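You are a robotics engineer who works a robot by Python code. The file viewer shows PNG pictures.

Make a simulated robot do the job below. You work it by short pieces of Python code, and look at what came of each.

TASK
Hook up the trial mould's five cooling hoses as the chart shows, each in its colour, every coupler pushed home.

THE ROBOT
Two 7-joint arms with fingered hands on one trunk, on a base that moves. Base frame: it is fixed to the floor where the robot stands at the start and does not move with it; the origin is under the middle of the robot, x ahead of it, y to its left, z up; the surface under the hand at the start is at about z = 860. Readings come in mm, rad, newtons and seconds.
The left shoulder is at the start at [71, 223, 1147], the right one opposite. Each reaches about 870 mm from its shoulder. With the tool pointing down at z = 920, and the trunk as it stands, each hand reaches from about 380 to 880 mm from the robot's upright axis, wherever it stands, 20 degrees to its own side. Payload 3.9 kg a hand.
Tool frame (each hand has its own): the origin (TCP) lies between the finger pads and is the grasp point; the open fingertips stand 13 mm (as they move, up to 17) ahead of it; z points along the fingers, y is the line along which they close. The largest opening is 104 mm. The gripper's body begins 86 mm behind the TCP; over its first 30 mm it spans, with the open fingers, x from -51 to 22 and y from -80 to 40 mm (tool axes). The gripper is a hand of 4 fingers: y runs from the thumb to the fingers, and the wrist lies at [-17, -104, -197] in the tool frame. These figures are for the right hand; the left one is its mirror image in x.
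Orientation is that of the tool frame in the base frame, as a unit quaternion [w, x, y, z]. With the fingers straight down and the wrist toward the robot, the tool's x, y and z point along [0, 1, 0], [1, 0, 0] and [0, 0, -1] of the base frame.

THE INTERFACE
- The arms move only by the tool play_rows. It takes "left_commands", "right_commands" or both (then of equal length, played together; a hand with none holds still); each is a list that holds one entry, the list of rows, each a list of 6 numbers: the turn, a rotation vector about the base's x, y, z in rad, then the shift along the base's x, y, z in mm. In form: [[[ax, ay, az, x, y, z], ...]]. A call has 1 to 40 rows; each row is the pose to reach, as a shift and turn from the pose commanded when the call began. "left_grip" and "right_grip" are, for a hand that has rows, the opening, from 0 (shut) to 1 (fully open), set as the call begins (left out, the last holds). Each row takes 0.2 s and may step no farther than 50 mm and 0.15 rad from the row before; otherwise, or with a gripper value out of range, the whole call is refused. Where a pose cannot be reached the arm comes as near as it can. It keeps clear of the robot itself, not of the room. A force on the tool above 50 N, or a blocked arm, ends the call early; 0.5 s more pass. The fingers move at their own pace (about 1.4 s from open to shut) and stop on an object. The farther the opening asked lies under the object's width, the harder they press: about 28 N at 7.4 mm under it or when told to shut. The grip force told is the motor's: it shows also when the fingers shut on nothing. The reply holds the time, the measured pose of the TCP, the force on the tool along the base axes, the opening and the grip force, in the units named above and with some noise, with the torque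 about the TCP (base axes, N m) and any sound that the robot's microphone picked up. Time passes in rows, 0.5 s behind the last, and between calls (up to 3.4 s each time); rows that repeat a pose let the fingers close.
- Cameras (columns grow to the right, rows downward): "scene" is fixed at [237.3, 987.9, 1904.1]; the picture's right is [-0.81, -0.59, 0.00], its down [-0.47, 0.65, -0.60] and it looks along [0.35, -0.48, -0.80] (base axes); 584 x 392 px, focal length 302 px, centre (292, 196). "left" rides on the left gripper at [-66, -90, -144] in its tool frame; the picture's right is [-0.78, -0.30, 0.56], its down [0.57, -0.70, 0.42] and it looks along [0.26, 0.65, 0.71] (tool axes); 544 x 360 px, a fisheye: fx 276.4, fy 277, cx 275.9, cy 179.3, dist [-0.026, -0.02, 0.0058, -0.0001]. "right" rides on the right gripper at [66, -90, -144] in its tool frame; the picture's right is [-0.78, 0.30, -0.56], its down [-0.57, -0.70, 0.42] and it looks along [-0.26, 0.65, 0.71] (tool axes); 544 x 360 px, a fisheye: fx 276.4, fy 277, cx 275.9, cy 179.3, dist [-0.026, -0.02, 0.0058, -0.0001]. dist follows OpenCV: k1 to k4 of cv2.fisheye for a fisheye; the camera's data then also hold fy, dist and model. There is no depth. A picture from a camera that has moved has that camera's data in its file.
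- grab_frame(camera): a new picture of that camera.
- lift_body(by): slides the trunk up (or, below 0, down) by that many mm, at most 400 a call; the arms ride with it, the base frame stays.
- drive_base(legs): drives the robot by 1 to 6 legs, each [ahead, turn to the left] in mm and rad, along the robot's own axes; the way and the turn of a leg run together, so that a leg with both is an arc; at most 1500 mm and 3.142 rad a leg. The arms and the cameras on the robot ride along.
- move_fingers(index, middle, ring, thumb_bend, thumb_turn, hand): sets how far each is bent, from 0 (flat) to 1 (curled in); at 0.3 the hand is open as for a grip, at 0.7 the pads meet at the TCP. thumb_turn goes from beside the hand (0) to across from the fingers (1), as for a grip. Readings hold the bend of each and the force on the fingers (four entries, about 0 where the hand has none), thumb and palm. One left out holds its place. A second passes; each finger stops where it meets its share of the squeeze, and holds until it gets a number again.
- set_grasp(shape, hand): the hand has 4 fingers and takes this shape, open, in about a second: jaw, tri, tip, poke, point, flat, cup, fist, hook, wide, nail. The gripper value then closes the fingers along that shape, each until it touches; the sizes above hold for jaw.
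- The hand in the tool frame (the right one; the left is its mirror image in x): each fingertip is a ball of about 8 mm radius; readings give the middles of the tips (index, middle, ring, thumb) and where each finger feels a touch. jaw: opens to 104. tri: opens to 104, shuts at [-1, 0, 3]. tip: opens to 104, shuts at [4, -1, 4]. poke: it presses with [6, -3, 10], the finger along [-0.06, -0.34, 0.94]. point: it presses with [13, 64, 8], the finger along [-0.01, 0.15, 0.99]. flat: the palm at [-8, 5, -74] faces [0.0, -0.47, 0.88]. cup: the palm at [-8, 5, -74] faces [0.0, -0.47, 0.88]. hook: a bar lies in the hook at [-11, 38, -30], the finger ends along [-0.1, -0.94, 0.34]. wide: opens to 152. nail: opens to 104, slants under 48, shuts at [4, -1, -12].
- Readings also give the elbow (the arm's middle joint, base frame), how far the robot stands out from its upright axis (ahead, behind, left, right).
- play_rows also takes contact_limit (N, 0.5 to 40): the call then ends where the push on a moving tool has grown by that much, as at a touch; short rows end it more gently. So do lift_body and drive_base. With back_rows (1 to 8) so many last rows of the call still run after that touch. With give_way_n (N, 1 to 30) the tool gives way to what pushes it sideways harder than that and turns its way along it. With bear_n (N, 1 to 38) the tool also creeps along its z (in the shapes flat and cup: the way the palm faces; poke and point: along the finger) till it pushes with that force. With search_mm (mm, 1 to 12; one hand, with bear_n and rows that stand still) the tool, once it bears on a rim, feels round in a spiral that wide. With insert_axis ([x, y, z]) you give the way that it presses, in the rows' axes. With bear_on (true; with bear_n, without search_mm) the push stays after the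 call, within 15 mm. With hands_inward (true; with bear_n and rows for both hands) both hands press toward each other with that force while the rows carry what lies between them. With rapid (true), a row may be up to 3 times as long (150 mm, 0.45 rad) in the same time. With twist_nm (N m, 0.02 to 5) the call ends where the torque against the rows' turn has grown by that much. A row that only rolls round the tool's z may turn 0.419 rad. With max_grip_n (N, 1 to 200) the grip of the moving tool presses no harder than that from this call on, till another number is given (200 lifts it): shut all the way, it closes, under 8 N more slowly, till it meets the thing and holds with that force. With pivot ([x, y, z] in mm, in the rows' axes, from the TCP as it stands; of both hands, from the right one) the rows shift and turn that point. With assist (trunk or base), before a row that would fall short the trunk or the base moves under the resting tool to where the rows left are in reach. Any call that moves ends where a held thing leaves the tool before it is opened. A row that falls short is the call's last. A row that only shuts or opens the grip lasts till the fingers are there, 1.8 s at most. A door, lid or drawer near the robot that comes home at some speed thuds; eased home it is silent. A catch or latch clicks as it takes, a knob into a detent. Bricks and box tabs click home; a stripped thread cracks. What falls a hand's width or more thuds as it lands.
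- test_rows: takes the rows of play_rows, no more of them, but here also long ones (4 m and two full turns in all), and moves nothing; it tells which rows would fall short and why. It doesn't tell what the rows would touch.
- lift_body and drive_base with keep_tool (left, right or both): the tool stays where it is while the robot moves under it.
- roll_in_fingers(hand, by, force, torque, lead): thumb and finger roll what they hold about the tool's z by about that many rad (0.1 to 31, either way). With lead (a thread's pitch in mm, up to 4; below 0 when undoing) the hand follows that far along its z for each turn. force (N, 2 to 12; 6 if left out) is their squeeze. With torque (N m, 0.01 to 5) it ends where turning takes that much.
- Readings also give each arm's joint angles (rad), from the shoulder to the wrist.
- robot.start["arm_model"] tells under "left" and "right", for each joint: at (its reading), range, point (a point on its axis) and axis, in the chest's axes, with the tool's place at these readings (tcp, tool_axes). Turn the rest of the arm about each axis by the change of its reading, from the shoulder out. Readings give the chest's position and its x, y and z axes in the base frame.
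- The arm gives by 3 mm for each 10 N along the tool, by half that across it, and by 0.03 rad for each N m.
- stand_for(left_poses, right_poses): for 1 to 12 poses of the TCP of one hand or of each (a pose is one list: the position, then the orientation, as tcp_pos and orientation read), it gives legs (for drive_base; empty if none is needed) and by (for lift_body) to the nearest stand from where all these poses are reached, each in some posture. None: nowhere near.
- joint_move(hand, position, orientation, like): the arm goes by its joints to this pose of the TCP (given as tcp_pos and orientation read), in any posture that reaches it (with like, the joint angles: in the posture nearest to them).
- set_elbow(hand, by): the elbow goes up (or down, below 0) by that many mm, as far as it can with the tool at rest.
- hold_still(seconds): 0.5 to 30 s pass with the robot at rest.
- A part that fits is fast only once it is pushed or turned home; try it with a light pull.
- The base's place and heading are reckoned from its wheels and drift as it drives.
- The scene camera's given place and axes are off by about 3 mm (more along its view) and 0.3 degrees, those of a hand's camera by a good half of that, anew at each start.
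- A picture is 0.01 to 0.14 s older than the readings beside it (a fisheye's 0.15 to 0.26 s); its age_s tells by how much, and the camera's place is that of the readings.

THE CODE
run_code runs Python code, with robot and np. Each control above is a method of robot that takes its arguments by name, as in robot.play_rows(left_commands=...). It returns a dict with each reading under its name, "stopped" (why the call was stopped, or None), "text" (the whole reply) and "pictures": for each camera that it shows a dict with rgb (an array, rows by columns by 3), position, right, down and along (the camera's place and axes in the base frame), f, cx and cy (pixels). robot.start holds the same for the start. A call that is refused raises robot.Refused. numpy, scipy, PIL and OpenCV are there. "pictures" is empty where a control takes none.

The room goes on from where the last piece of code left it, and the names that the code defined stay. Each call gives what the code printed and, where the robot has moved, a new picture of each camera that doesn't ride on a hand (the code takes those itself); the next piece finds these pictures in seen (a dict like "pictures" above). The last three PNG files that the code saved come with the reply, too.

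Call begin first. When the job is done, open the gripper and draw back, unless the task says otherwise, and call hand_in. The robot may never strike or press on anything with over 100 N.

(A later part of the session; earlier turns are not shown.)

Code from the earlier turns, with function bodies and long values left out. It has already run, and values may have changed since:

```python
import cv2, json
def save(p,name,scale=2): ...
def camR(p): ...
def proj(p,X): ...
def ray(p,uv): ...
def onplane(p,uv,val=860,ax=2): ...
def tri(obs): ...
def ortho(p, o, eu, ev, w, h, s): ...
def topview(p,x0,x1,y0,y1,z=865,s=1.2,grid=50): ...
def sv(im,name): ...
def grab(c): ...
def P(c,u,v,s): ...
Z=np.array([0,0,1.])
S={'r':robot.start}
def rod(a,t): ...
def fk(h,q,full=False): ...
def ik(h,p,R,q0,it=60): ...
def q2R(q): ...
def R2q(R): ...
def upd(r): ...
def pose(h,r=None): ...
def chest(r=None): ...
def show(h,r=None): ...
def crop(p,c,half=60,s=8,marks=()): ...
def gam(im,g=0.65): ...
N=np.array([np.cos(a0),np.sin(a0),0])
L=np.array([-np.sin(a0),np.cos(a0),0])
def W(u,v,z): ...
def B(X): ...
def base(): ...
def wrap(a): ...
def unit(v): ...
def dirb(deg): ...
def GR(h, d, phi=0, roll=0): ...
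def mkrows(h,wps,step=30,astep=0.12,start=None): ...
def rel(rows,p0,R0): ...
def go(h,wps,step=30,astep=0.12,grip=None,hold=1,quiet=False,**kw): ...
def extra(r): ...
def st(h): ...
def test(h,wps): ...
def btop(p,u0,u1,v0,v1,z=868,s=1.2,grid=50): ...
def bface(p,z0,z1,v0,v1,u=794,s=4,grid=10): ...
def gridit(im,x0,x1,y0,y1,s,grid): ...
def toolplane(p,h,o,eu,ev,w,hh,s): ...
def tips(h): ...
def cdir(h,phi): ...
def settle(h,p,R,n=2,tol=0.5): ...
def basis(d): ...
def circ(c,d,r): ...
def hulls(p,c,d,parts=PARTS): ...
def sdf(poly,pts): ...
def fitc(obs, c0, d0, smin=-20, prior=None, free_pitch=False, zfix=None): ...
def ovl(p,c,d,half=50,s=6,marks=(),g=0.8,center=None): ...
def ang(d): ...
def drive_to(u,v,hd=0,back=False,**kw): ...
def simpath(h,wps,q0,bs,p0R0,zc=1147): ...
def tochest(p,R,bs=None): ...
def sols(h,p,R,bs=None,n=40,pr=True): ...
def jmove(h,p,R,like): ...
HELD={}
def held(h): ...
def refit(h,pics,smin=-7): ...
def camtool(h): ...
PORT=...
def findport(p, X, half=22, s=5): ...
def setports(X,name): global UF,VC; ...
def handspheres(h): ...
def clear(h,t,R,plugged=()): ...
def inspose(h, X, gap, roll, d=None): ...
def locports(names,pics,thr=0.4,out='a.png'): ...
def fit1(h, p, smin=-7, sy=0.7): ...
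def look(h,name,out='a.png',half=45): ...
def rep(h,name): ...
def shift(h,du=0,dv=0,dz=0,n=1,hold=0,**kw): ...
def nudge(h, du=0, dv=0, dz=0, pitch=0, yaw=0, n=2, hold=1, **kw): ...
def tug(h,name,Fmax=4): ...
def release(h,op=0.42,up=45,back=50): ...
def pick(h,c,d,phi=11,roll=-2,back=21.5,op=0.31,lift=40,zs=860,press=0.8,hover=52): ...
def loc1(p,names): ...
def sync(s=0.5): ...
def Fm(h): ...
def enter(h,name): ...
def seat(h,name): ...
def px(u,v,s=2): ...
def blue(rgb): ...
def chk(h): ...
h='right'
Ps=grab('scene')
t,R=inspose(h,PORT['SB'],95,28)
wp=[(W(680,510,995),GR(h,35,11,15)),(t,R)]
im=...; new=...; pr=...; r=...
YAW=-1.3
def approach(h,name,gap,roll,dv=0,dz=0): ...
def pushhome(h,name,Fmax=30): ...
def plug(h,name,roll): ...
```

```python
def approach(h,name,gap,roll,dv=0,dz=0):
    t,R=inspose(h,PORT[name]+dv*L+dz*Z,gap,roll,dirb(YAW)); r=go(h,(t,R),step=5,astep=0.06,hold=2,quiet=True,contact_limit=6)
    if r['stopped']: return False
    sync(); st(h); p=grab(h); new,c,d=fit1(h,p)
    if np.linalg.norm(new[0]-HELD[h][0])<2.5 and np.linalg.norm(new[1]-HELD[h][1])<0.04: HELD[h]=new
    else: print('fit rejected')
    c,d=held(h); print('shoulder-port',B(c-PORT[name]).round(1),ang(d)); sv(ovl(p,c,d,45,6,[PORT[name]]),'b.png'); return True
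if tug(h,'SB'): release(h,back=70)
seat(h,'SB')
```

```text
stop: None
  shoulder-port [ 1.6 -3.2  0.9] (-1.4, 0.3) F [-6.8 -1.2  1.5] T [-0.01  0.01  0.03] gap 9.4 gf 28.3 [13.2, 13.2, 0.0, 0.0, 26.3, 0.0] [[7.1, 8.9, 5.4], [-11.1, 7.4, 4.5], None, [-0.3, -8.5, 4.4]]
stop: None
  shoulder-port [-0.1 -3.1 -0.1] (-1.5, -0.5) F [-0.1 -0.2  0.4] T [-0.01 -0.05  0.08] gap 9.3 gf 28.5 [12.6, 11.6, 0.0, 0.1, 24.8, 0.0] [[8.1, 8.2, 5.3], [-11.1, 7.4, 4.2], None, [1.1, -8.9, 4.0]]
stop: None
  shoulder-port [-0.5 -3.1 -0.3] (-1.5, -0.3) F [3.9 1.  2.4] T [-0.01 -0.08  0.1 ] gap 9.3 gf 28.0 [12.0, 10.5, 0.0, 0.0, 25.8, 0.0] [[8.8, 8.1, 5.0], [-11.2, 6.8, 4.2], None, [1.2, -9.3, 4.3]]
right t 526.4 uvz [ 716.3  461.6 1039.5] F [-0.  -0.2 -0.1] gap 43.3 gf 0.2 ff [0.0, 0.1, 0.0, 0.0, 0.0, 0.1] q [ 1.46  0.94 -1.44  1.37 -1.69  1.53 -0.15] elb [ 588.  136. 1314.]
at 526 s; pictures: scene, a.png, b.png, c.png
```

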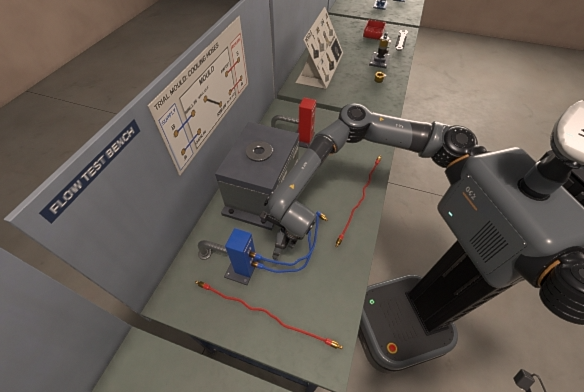

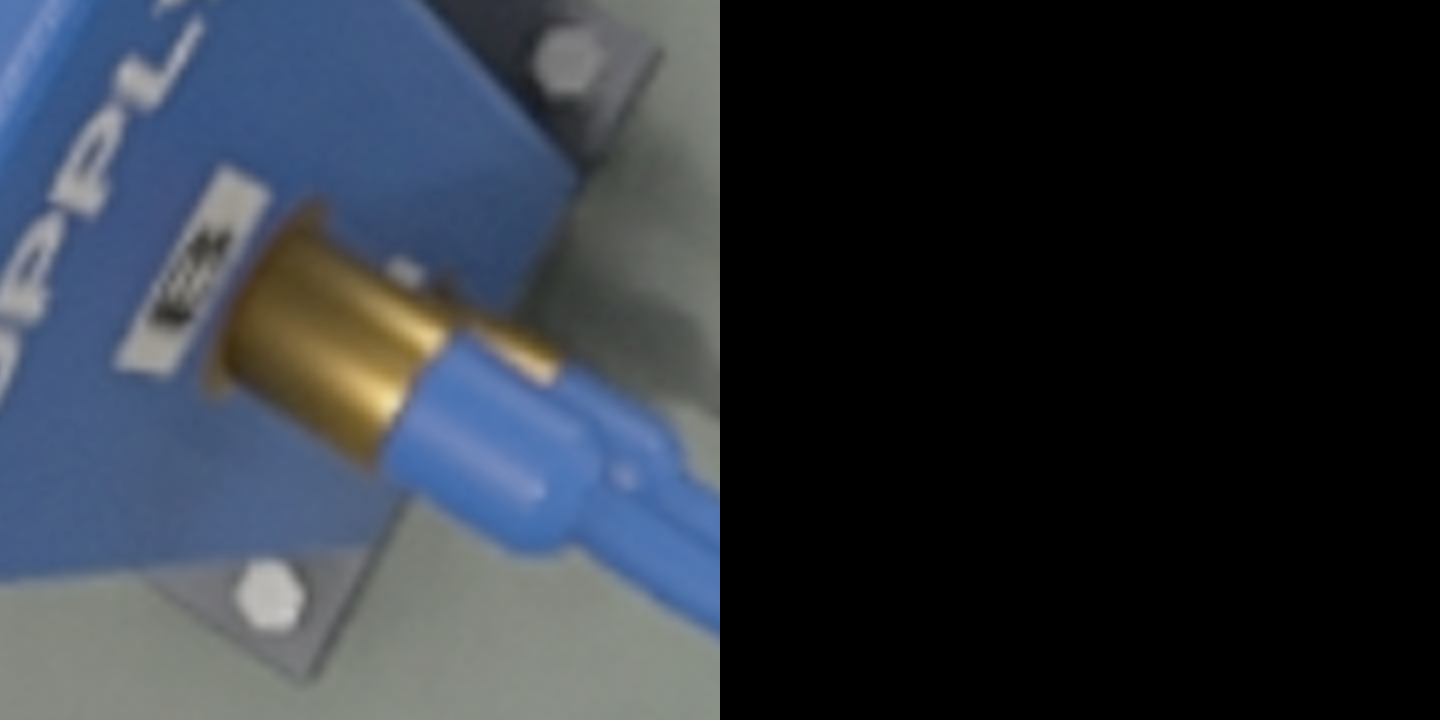

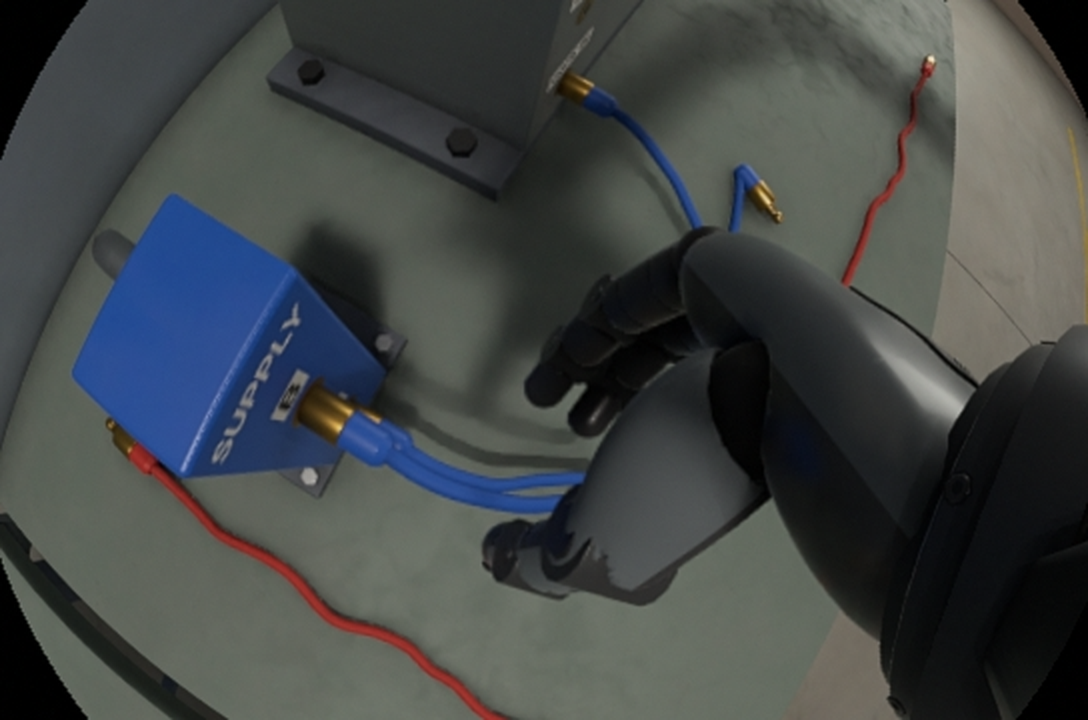

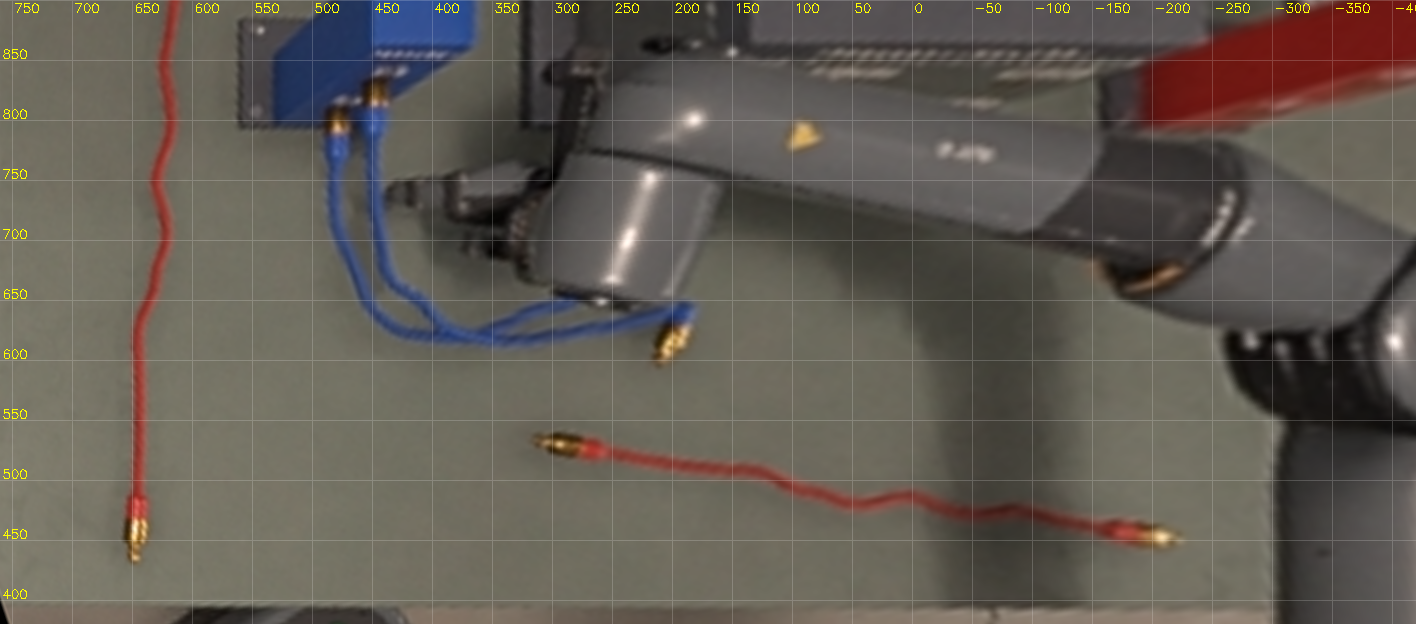

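```python
r=go(h,[(W(640,350,1060),GR(h,40,11,5)),(W(640,150,990),GR(h,100,11,0))],step=20,grip=0.3,hold=2); sync()
pr=grab(h); save(pr,'b.png'); sv(btop(pr,570,700,130,300,868,7,10),'a.png')
```

```text
right t 530.6 uvz [640.7 151.1 988.7] F [ 0.2  0.4 -0.4] gap 30.4 gf 0.1 ff [0.0, 0.0, 0.1, 0.1, 0.0, 0.0] q [ 1.26  2.23 -1.79  2.3  -2.12  0.47 -1.93] elb [ 385. -143. 1385.]
at 531 s; pictures: scene, b.png, a.png
```

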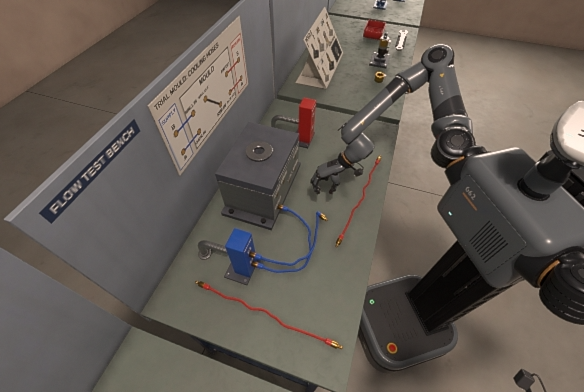

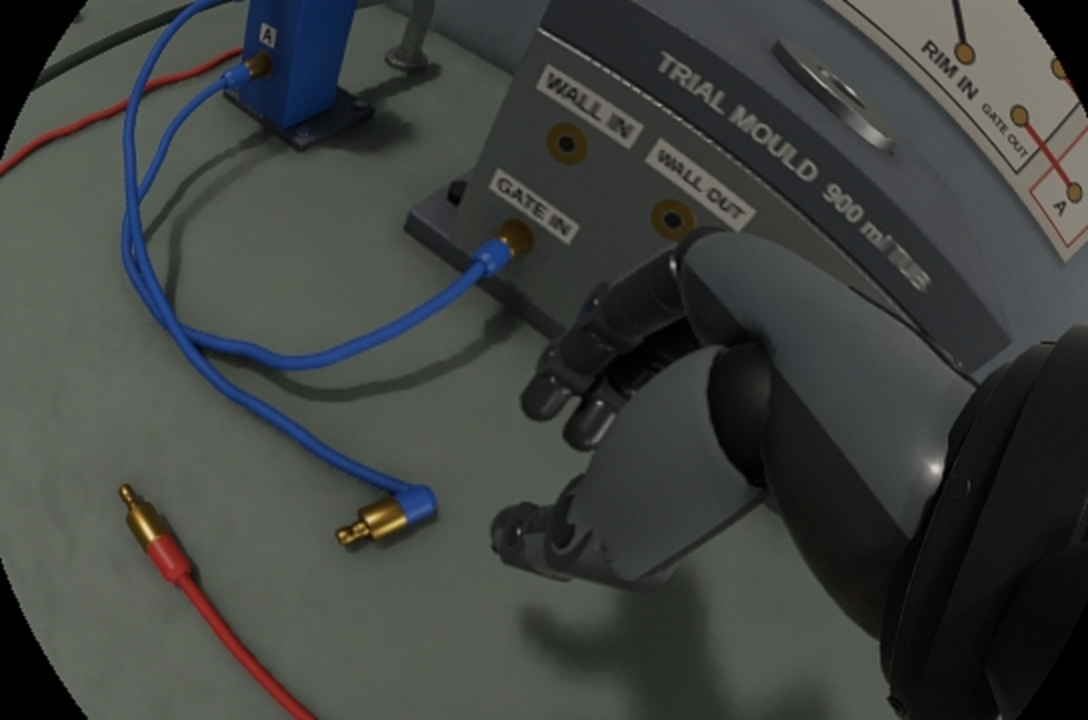

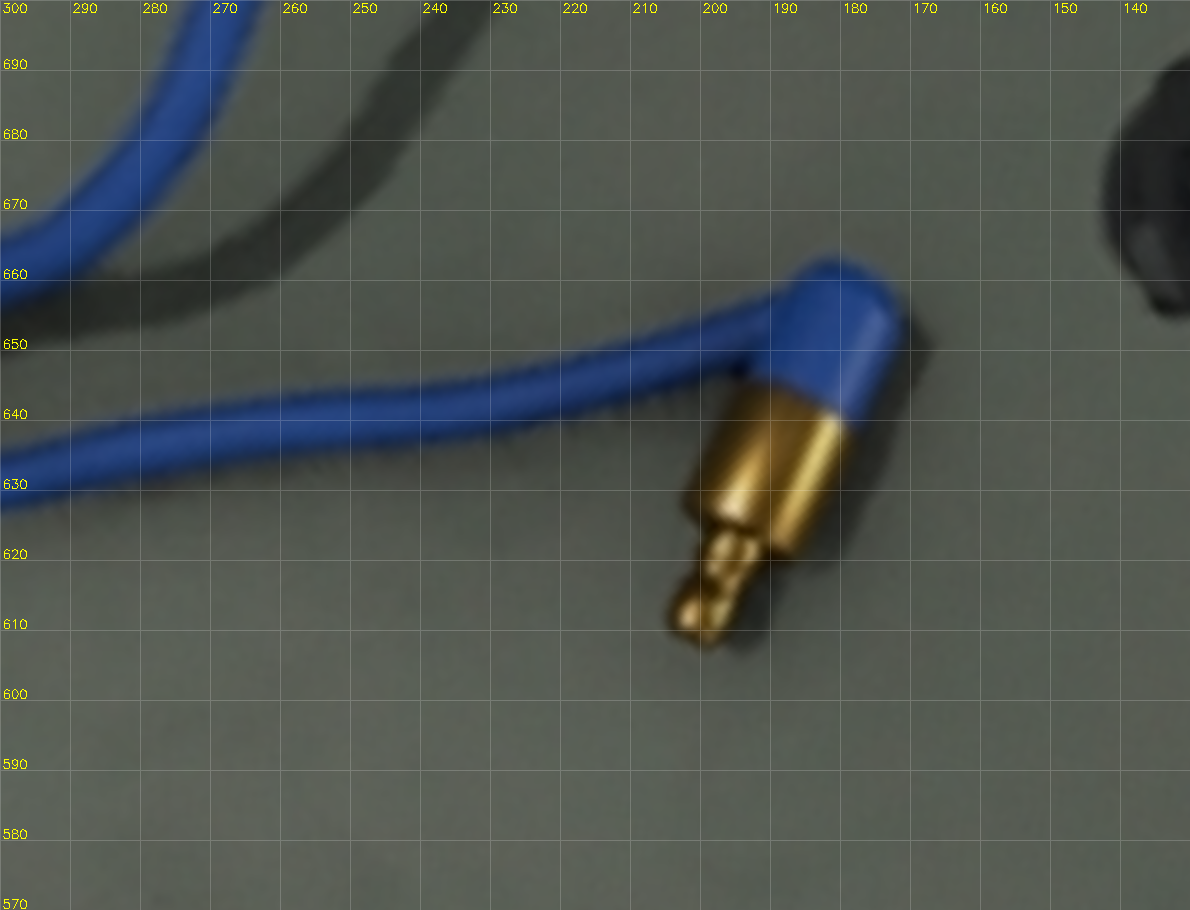

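```python
r=upd(robot.set_grasp(shape='poke',hand='right')); print(r['right_fingertips'])
R=GR(h,90,0,0); tip=np.array(r['right_fingertips'][0])
def at(u,v,z): return (W(u,v,z)-R@tip,R)
r=go(h,[at(621,217,930)],step=15); r=go(h,[at(621,217,895)],step=6,contact_limit=2); sync(); print(tips(h).round(0))
pr=grab(h); save(pr,'b.png')
```

```text
[[6.7, -1.8, 3.4], [-10.9, -2.9, -43.1], [-29.6, -6.1, -49.8], [16.9, 0.9, -33.2]]
right t 534.3 uvz [623.3 208.5 935.6] F [-0.8 -0.6  0. ] gap 0.0 gf 0.0 ff [0.1, 0.0, 0.0, 0.0, 0.0, 0.0] q [ 1.3   1.74 -1.78  2.33 -2.48  1.08 -1.29] elb [ 506.  -76. 1350.]
right t 536.2 uvz [621.9 209.3 899.2] F [ 0.6 -0.7 -0.7] gap 0.0 gf 0.0 ff [0.0, 0.0, 0.0, 0.0, 0.0, 0.0] q [ 1.27  1.62 -1.84  2.27 -2.58  1.07 -1.18] elb [ 529.  -56. 1332.]
[[623. 217. 895.]
 [618. 199. 945.]
 [615. 179. 953.]
 [619. 217. 939.]]
at 537 s; pictures: scene, b.png
```

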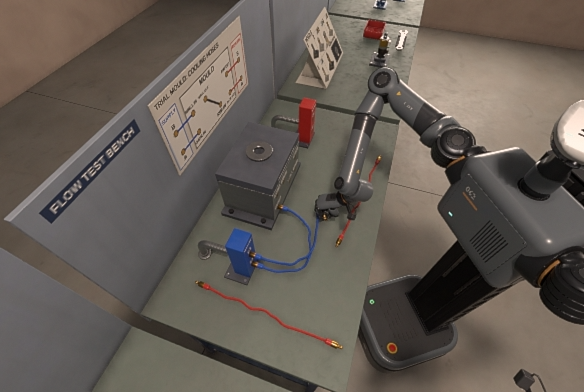

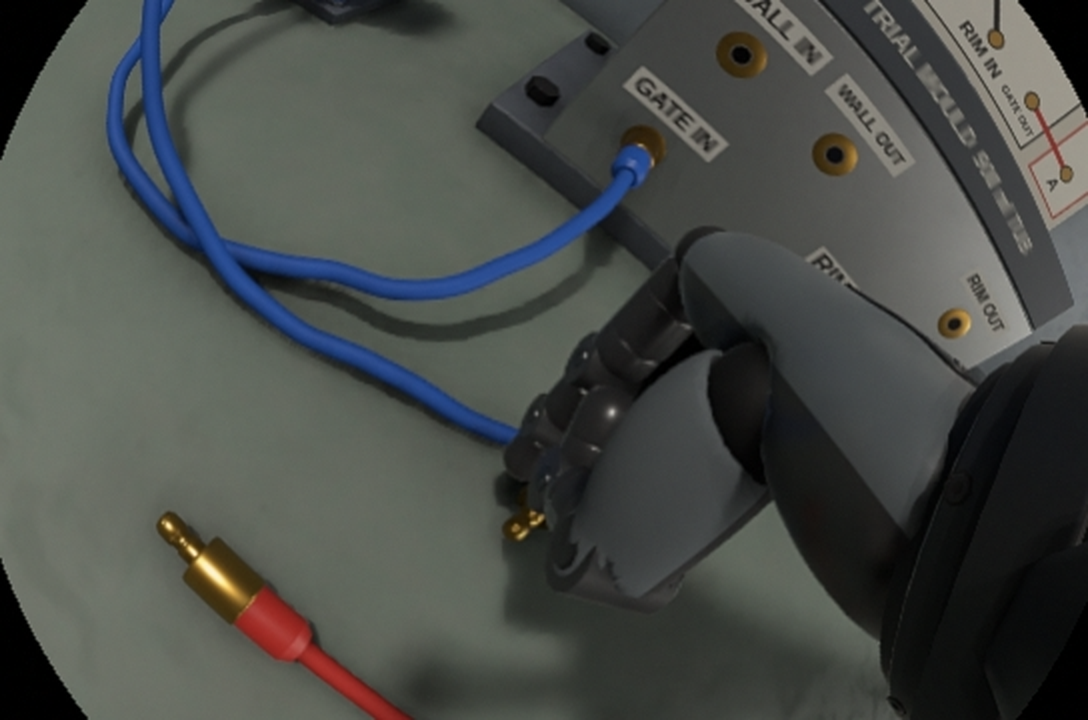

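```python
r=go(h,[at(620,217,873)],step=3,contact_limit=2); print(tips(h).round(0)[0])
if not r['stopped']:
    r=go(h,[at(621,195,873),at(622,175,873),at(628,155,873),at(634,140,873)],step=4,contact_limit=4)
r=go(h,[(pose(h)[0]+10*L-10*N+5*Z,None),(W(620,100,985),GR(h,90,11,0))],step=12); sync()
pr=grab(h); save(pr,'b.png'); sv(btop(pr,570,720,90,300,868,5,10),'a.png')
```

```text
right t 538.7 uvz [623.  211.6 875. ] F [-0.4 -1.1 -0.2] gap 0.0 gf 0.1 ff [0.1, 0.0, 0.0, 0.0, 0.1, 0.0] q [ 1.23  1.55 -1.85  2.22 -2.64  1.07 -1.13] elb [ 536.  -44. 1320.]
[624. 219. 872.]
right t 543.7 uvz [635.8 134.6 876.6] F [0.2 0.7 0.2] gap 0.0 gf 0.1 ff [0.1, 0.1, 0.0, 0.0, 0.1, 0.0] q [ 1.17  1.8  -1.89  2.24 -2.71  0.87 -1.21] elb [ 492.  -93. 1345.]
right t 546.7 uvz [620.1  99.2 986.3] F [-0.  -0.4 -0.1] gap 0.0 gf 0.1 ff [0.0, 0.0, 0.0, 0.1, 0.0, 0.0] q [ 1.14  2.38 -1.76  2.4  -2.27  0.48 -1.7 ] elb [ 345. -142. 1404.]
at 547 s; pictures: scene, b.png, a.png
```

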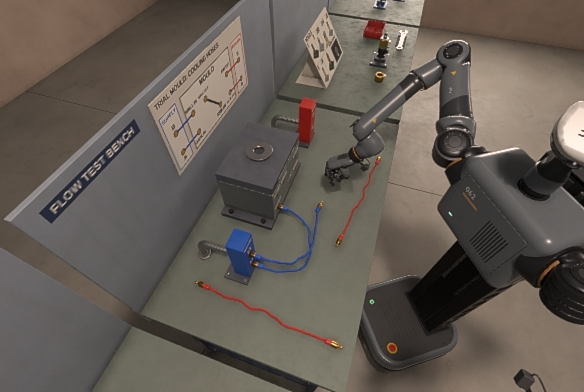

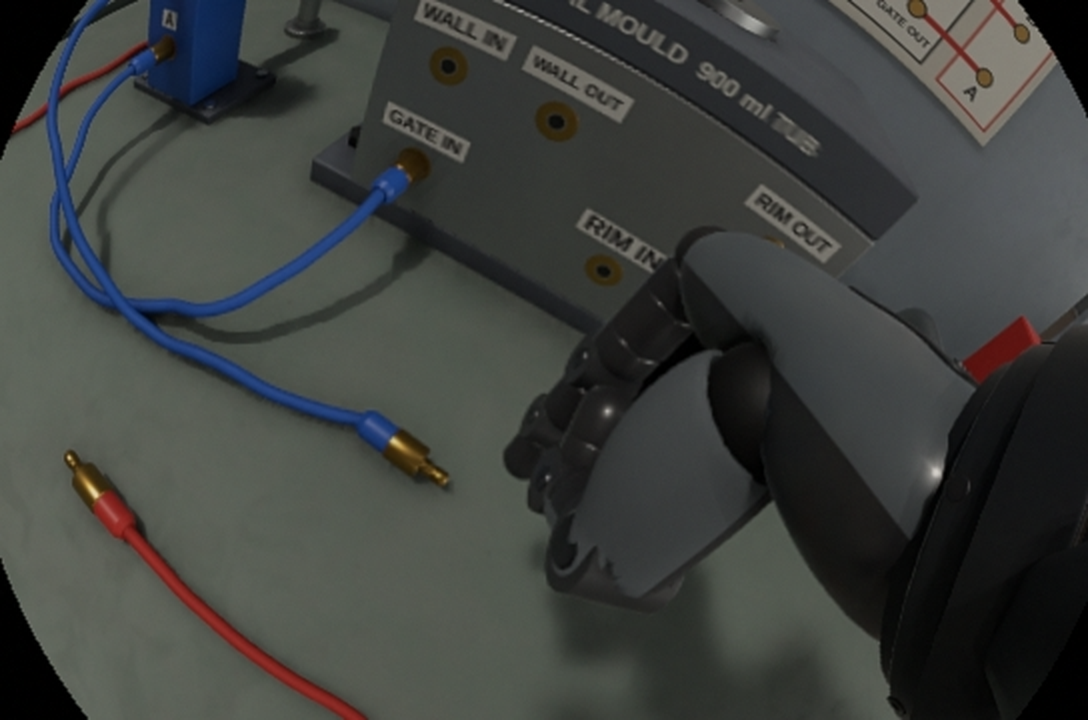

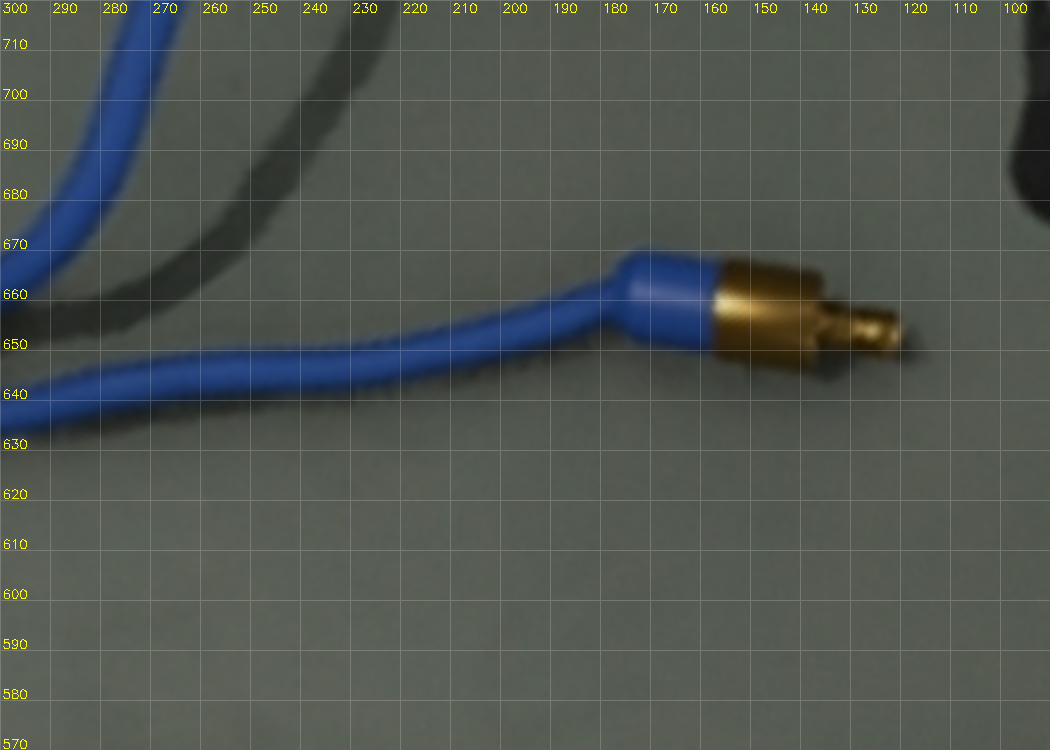

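```python
r=go('right',[(W(560,200,1200),GR('right',90,11,0))],step=25)
r=upd(robot.set_grasp(shape='tri',hand='right'))
r=drive_to(*B([*base()[:2],0])[:2],-12); st('left'); st('right')
h='left'
wp=[(W(620,300,1080),GR(h,-90,11,0)),(W(655,175,950),GR(h,-98,11,-2))]
if 'every row' in test(h,wp+[(W(659,160,875),None),(W(680,200,980),GR(h,-40,11,10)),(W(790,240,1000),GR(h,0,11,25))])['text']:
    r=go(h,wp,step=20,grip=0.31,hold=2); sync()
    p=grab(h); c,d,e=fitc([p],W(656,148,870),dirb(-98),-12,zfix=870.5); print(B(c),ang(d),e); sv(ovl(p,c,d,50,6),'a.png'); save(p,'b.png')
```

```text
!! None err 169.1 0.2 left rows 0
right t 548.4 uvz [ 600.2  129.3 1051.8] F [-0.  -0.1  0. ] gap 0.0 gf 0.1 ff [0.1, 0.0, 0.1, 0.1, 0.1, 0.0] q [ 1.34  2.56 -1.74  2.51 -1.97  0.65 -2.  ] elb [ 292. -153. 1393.]
  >> right hand out of reach, approached as far as the arm can: row 4 (row 4: joint 2, 4 at its end (1 is at the shoulder); short by 22.0 mm and 0.0 rad)
base [101.7 249.6   0. ] -11.3 None
left t 552.0 uvz [ 561.4  557.  1149.4] F [-0.5  1.1  0.9] gap 31.1 gf 0.0 ff [0.0, 0.1, 0.1, 0.0, 0.1, 0.1] q [ 1.56  2.56 -1.62  2.35 -1.55  0.85 -2.34] elb [ 121.  705. 1368.]
right t 552.0 uvz [ 369.3 -188.3 1052.1] F [ 0.6  1.3 -0.4] gap 102.6 gf 0.1 ff [0.0, 0.0, 0.0, 0.1, 0.1, 0.0] q [ 1.35  2.56 -1.74  2.51 -1.96  0.65 -2.  ] elb [ -48. -168. 1391.]
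every row is in reach
left fingertips at the last pose, as now bent (base frame): [[686.0, 487.0, 989.0], [668.0, 480.0, 985.0], [641.0, 466.0, 1047.0], [691.0, 442.0, 1009.0]]
left t 557.4 uvz [654.4 174.1 950.7] F [ 0.3 -0.2  0. ] gap 31.1 gf 0.1 ff [0.0, 0.0, 0.0, 0.0, 0.0, 0.0] q [ 1.39  0.92 -1.57  1.81 -2.35  0.94 -1.48] elb [ 507.  550. 1293.]
[655.094 146.728 870.5  ] (-97.3, 0.0) 0.10362124815693273
at 558 s; pictures: scene, a.png, b.png
```

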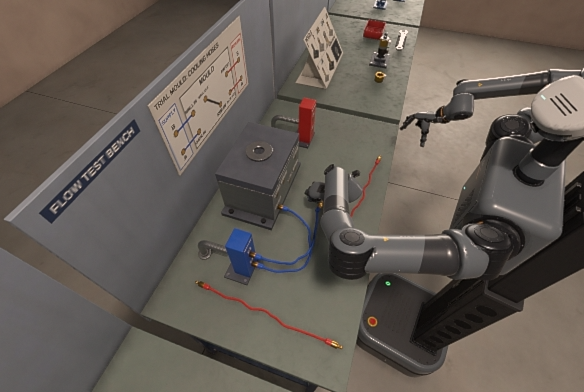

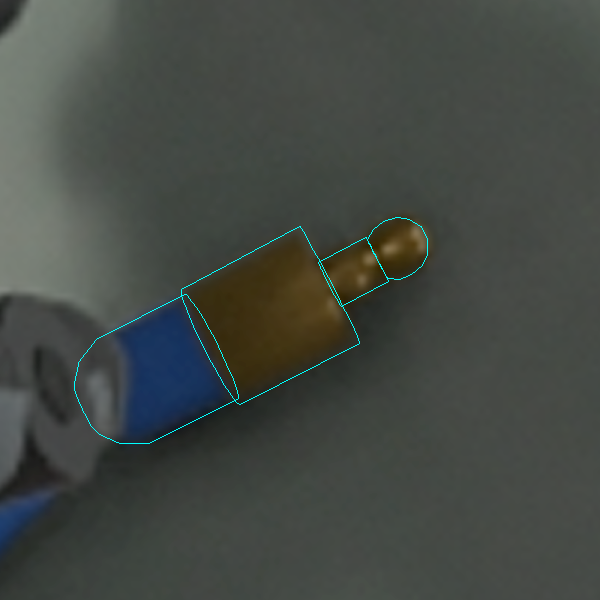

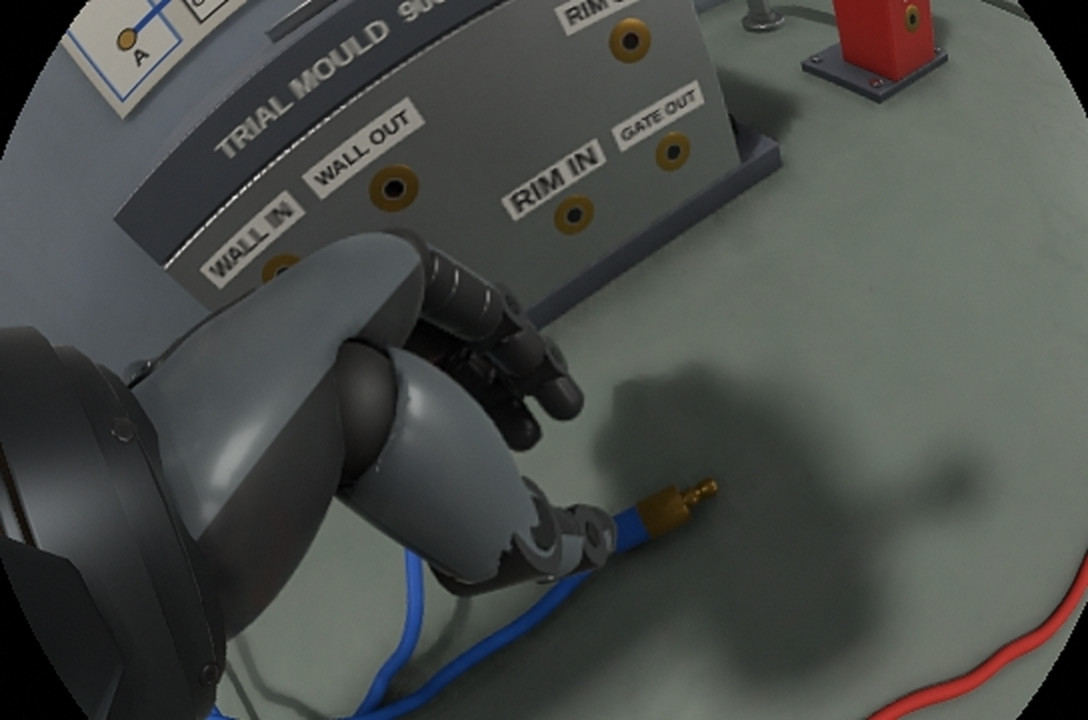

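```python
setports(W(806.7,178,996.5),'WO'); o,im=loc1(p,['WO','RI','GO','RO']); setports(o['WO'],'WO'); YAW=0
if pick(h,c,d):
    t,R=inspose(h,PORT['WI'],90,20,dirb(YAW))
    print(clear(h,*inspose(h,PORT['WI'],-2,20),plugged=['GI']))
    r=go(h,[(W(655,180,960),GR(h,-80,11,0)),(W(670,220,995),GR(h,-35,11,10)),(t,R)],step=12,astep=0.07,hold=2); sync(); print(S['r'].get(h+'_touch'))
    p=grab(h); o,im=loc1(p,['WI','WO']); new,c,d=fit1(h,p); sv(np.hstack([ovl(p,c,d,45,6),cv2.resize(im,(1080,540))]),'b.png'); save(p,'c.png')
```

```text
WO [804.8 175.8 996.5] 0.72
RI [805.  106.1 921.5] 0.73
GO [805.   36.2 921.5] 0.72
RO [803.4  36.9 996.5] 0.68
fit [655.349 146.256 870.5  ] (-97.9, 0.0) 0.111
!! stopped in row 8 (left hand): the force on the tool changed by as much as was asked; the commanded pose now lies on the row's line, as far along as the tool got err 5.3 0.3 left rows 0
  >> stopped in row 8 (left hand): the force on the tool changed by as much as was asked; the commanded pose now lies on the row's line, as far along as the tool got
[[679.7, 156.0, 874.2], [682.2, 175.8, 870.0], [633.2, 171.8, 870.6]] [-0.5  1.6  5. ]
left t 567.8 uvz [657.2 169.1 875.2] F [0.2 0.2 2.5] gap 10.1 gf 27.9 ff [12.5, 14.2, 0.1, 0.1, 25.7, 0.0] q [ 1.27  0.79 -1.61  1.66 -2.51  0.88 -1.41] elb [ 512.  523. 1245.]
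[[-8.0, 7.8, 5.3], [11.1, 5.5, 4.1], None, [1.6, -9.9, 2.6]]
held (array([-20.221,   2.643,   8.836]), array([-0.976,  0.101,  0.194])) 0.11
left t 569.3 uvz [657.7 168.1 914.1] F [-0.4  0.1  0.2] gap 9.6 gf 28.6 ff [11.8, 13.2, 0.0, 0.1, 25.0, 0.0] q [ 1.34  0.85 -1.59  1.73 -2.43  0.91 -1.45] elb [ 511.  532. 1269.]
[[-8.1, 8.0, 4.3], [10.2, 5.6, 3.4], None, [1.2, -9.1, 4.3]]
held (array([-20.93 ,   2.645,   9.145]), array([-0.976,  0.092,  0.199])) 0.119 world [657.552 145.636 909.233] (-92.4, -0.3)
{'index': (0, 'mould'), 'mid': (19, 'mould'), 'thumb': (12, 'mould')}
left t 574.9 uvz [ 692.8  247.9 1001.4] F [-0.2 -0.  -0.8] gap 9.5 gf 27.9 ff [11.6, 13.1, 0.0, 0.0, 24.6, 0.0] q [ 1.3   0.85 -1.27  1.53 -1.95  1.64 -0.42] elb [ 509.  538. 1268.]
[[-8.0, 7.8, 4.8], [11.6, 6.0, 2.8], None, [0.8, -9.8, 4.2]]
WI [802.5 246.3 996.5] 0.76
WO [802.4 176.6 996.5] 0.77
held (array([-19.863,   1.228,   9.831]), array([-0.976,  0.096,  0.197])) 0.119 world [714.202 245.3   996.283] (0.3, -0.1)
at 575 s; pictures: scene, a.png, b.png, c.png
```

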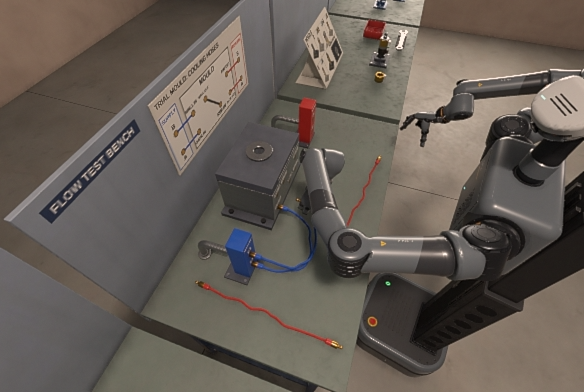

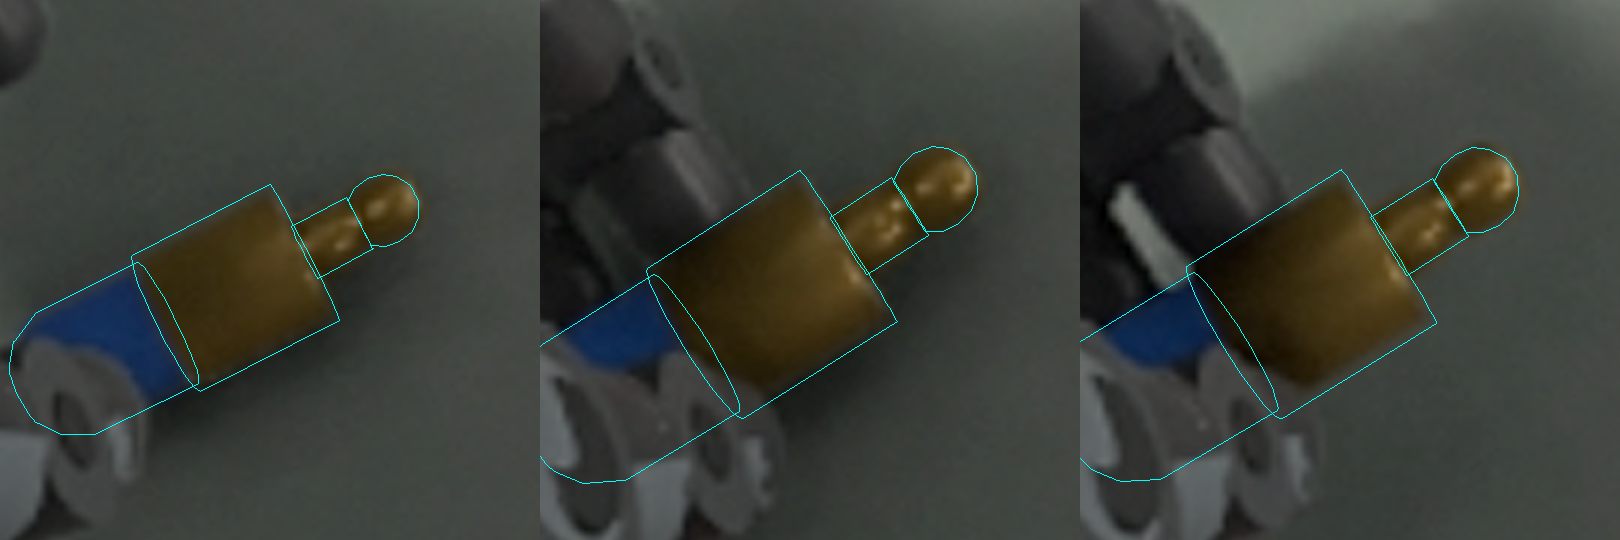

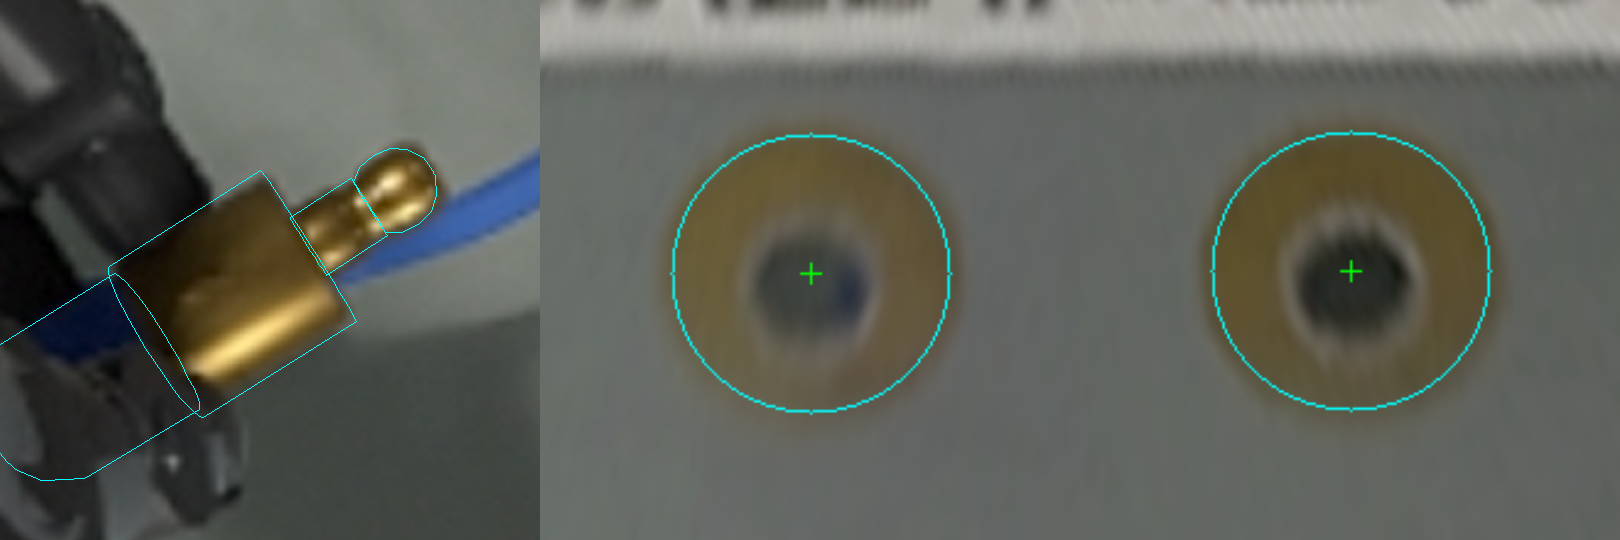

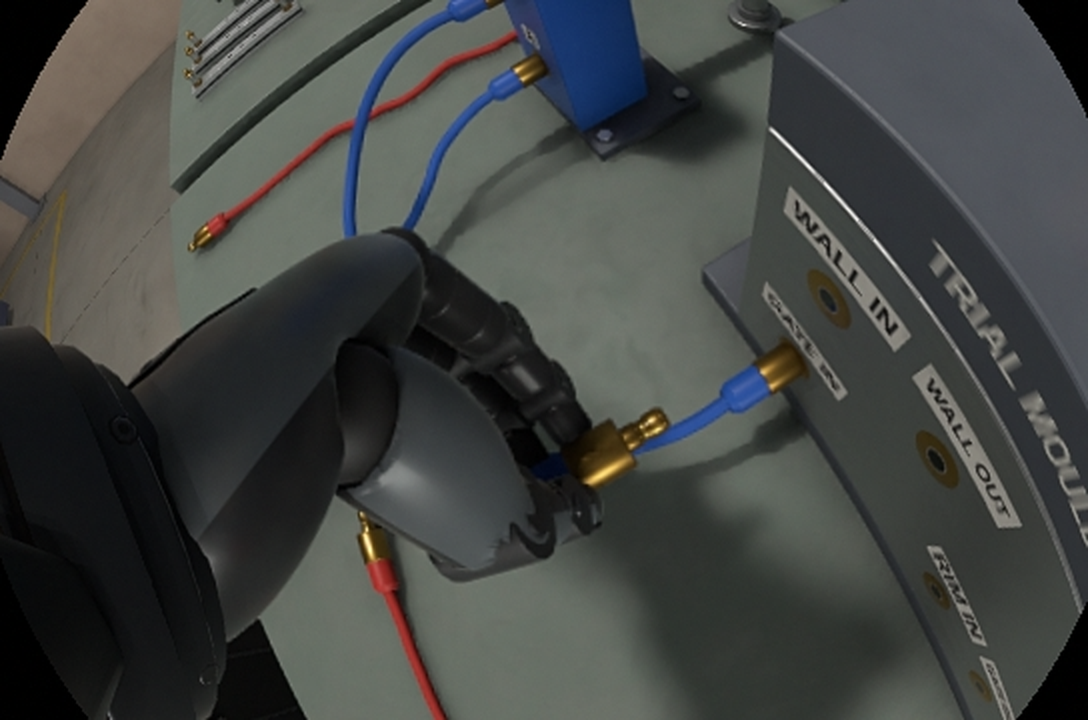

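```python
HELD[h]=new; setports(W(803,246.3,996.5),'WI')
ok=plug(h,'WI',20)
```

```text
left t 578.9 uvz [ 748.8  247.4 1000.7] F [ 0.3  0.1 -0.5] gap 9.5 gf 27.7 ff [11.6, 13.1, 0.0, 0.0, 24.6, 0.1] q [ 1.32  0.78 -1.27  1.3  -1.96  1.59 -0.58] elb [ 516.  512. 1267.]
held (array([-21.732,   1.884,   9.999]), array([-0.968,  0.015,  0.249])) 0.336 world [772.202 245.106 995.686] (-5.6, -1.1)
fit rejected
shoulder-port [-32.7  -1.7  -0.8] (-0.2, 0.0)
nose error [-21.7  -1.7  -0.8]
stop: None
  shoulder-port [-28.8  -0.4  -0.9] (-0.3, 0.1) F [-0.2  0.6  0. ] T [-0.04 -0.01 -0.02] gap 8.9 gf 28.3 [12.1, 12.8, 0.1, 0.0, 24.4, 0.0] [[-7.9, 6.8, 5.5], [10.4, 6.6, 2.8], None, [1.1, -10.4, 3.3]]
stop: stopped in row 22 (left hand): the force on the tool changed by as much as was asked; the commanded pose now lies on the row's line, as far along as the tool got
  shoulder-port [-12.3   0.7   0.5] (-0.1, -0.1) F [-1.2  0.7 -1.8] T [ 0.02  0.04 -0.01] gap 9.1 gf 28.7 [13.2, 12.1, 0.0, 0.1, 23.9, 0.0] [[-8.1, 6.8, 4.4], [10.5, 5.1, 3.0], None, [-0.2, -11.3, 3.6]]
  >> stopped in row 22 (left hand): the force on the tool changed by as much as was asked; the commanded pose now lies on the row's line, as far along as the tool got
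stop: stopped in row 10 (left hand): it sank and bears again, or is held from two sides; the commanded pose is now the measured one
  shoulder-port [-6.2  1.6 -1.2] (0.2, -0.5) F [-5.8  1.5 -1.4] T [-0.   -0.01  0.01] gap 8.6 gf 28.2 [12.4, 12.8, 0.0, 0.1, 24.6, 0.0] [[-7.8, 7.4, 5.1], [10.8, 4.7, 3.7], None, [0.5, -11.4, 4.1]]
  >> the left tool went since the first touch: [5.2, 3.0, -1.5]
  >> stopped in row 10 (left hand): it sank and bears again, or is held from two sides; the commanded pose is now the measured one
stop: None
  shoulder-port [-5.8  1.5 -1. ] (0.1, 0.1) F [-6.4  1.1 -0.4] T [0.04 0.04 0.01] gap 8.6 gf 28.2 [12.9, 13.0, 0.0, 0.0, 24.6, 0.0] [[-7.8, 7.1, 4.4], [11.3, 5.1, 3.8], None, [1.0, -10.5, 3.7]]
stop: None
  shoulder-port [-5.   2.3 -2.5] (-0.1, 0.3) F [-12.1   0.9  -0.2] T [ 0.01  0.07 -0.01] gap 8.6 gf 27.6 [13.0, 13.4, 0.0, 0.1, 25.4, 0.0] [[-7.9, 6.0, 4.6], [11.1, 4.9, 3.9], None, [1.6, -10.2, 4.4]]
stop: None
  shoulder-port [-2.7  2.1 -1. ] (-0.1, 0.3) F [-13.9   1.2   0. ] T [-0.    0.05  0.01] gap 8.5 gf 27.9 [12.9, 13.6, 0.0, 0.0, 25.9, 0.0] [[-8.0, 6.6, 4.9], [11.3, 5.9, 3.4], None, [1.8, -11.3, 4.5]]
stop: None
  shoulder-port [-0.6  2.4 -0.9] (-0.1, 0.4) F [-12.3   0.8  -0.3] T [0.01 0.03 0.  ] gap 8.6 gf 27.4 [13.3, 12.3, 0.0, 0.0, 24.9, 0.1] [[-7.3, 6.0, 4.1], [10.8, 5.0, 2.7], None, [1.1, -11.9, 3.6]]
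  >> heard: snap
snap True
at 593 s; pictures: scene, b.png
```

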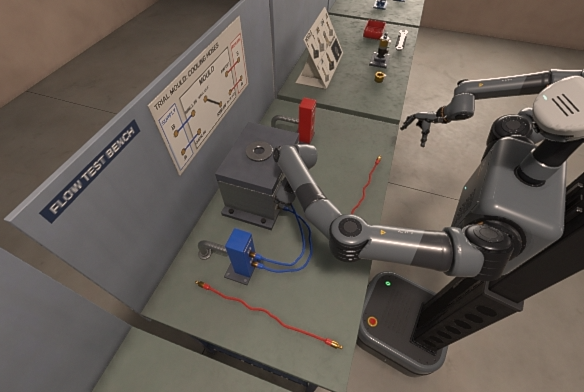

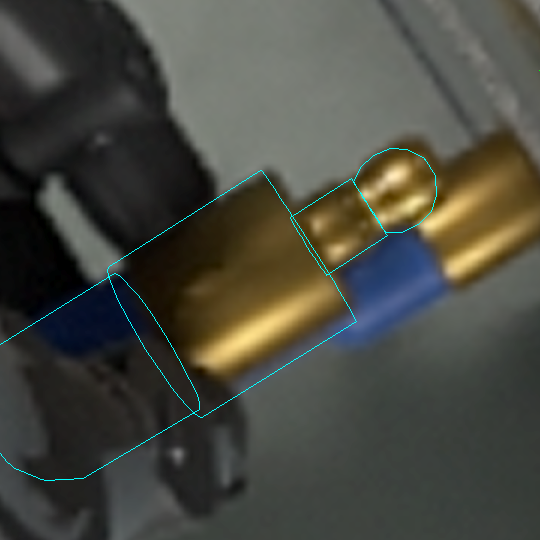

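```python
if tug(h,'WI'): release(h,back=70)
seat(h,'WI')
```

```text
stop: None
  shoulder-port [-1.4  2.4 -0.2] (0.1, 0.5) F [-5.2 -0.  -0.2] T [ 0.   -0.03 -0.02] gap 8.6 gf 27.8 [12.4, 11.4, 0.0, 0.0, 24.1, 0.1] [[-7.9, 6.2, 4.9], [11.1, 5.7, 2.8], None, [2.2, -11.6, 3.8]]
stop: None
  shoulder-port [-1.7  1.9 -0.4] (-0.0, 0.3) F [ 3.4 -0.9 -0.2] T [ 0.   -0.05 -0.02] gap 8.6 gf 28.3 [12.0, 10.6, 0.1, 0.0, 23.2, 0.1] [[-8.5, 6.5, 4.6], [11.8, 3.8, 3.2], None, [0.0, -11.1, 3.9]]
left t 601.9 uvz [ 708.1  267.1 1041.2] F [-0.3 -0.   0.3] gap 44.3 gf 0.1 ff [0.0, 0.0, 0.1, 0.0, 0.1, 0.1] q [ 1.34  0.93 -1.24  1.53 -1.9   1.67 -0.5 ] elb [ 506.  554. 1290.]
at 602 s; pictures: scene, a.png, b.png, c.png
```

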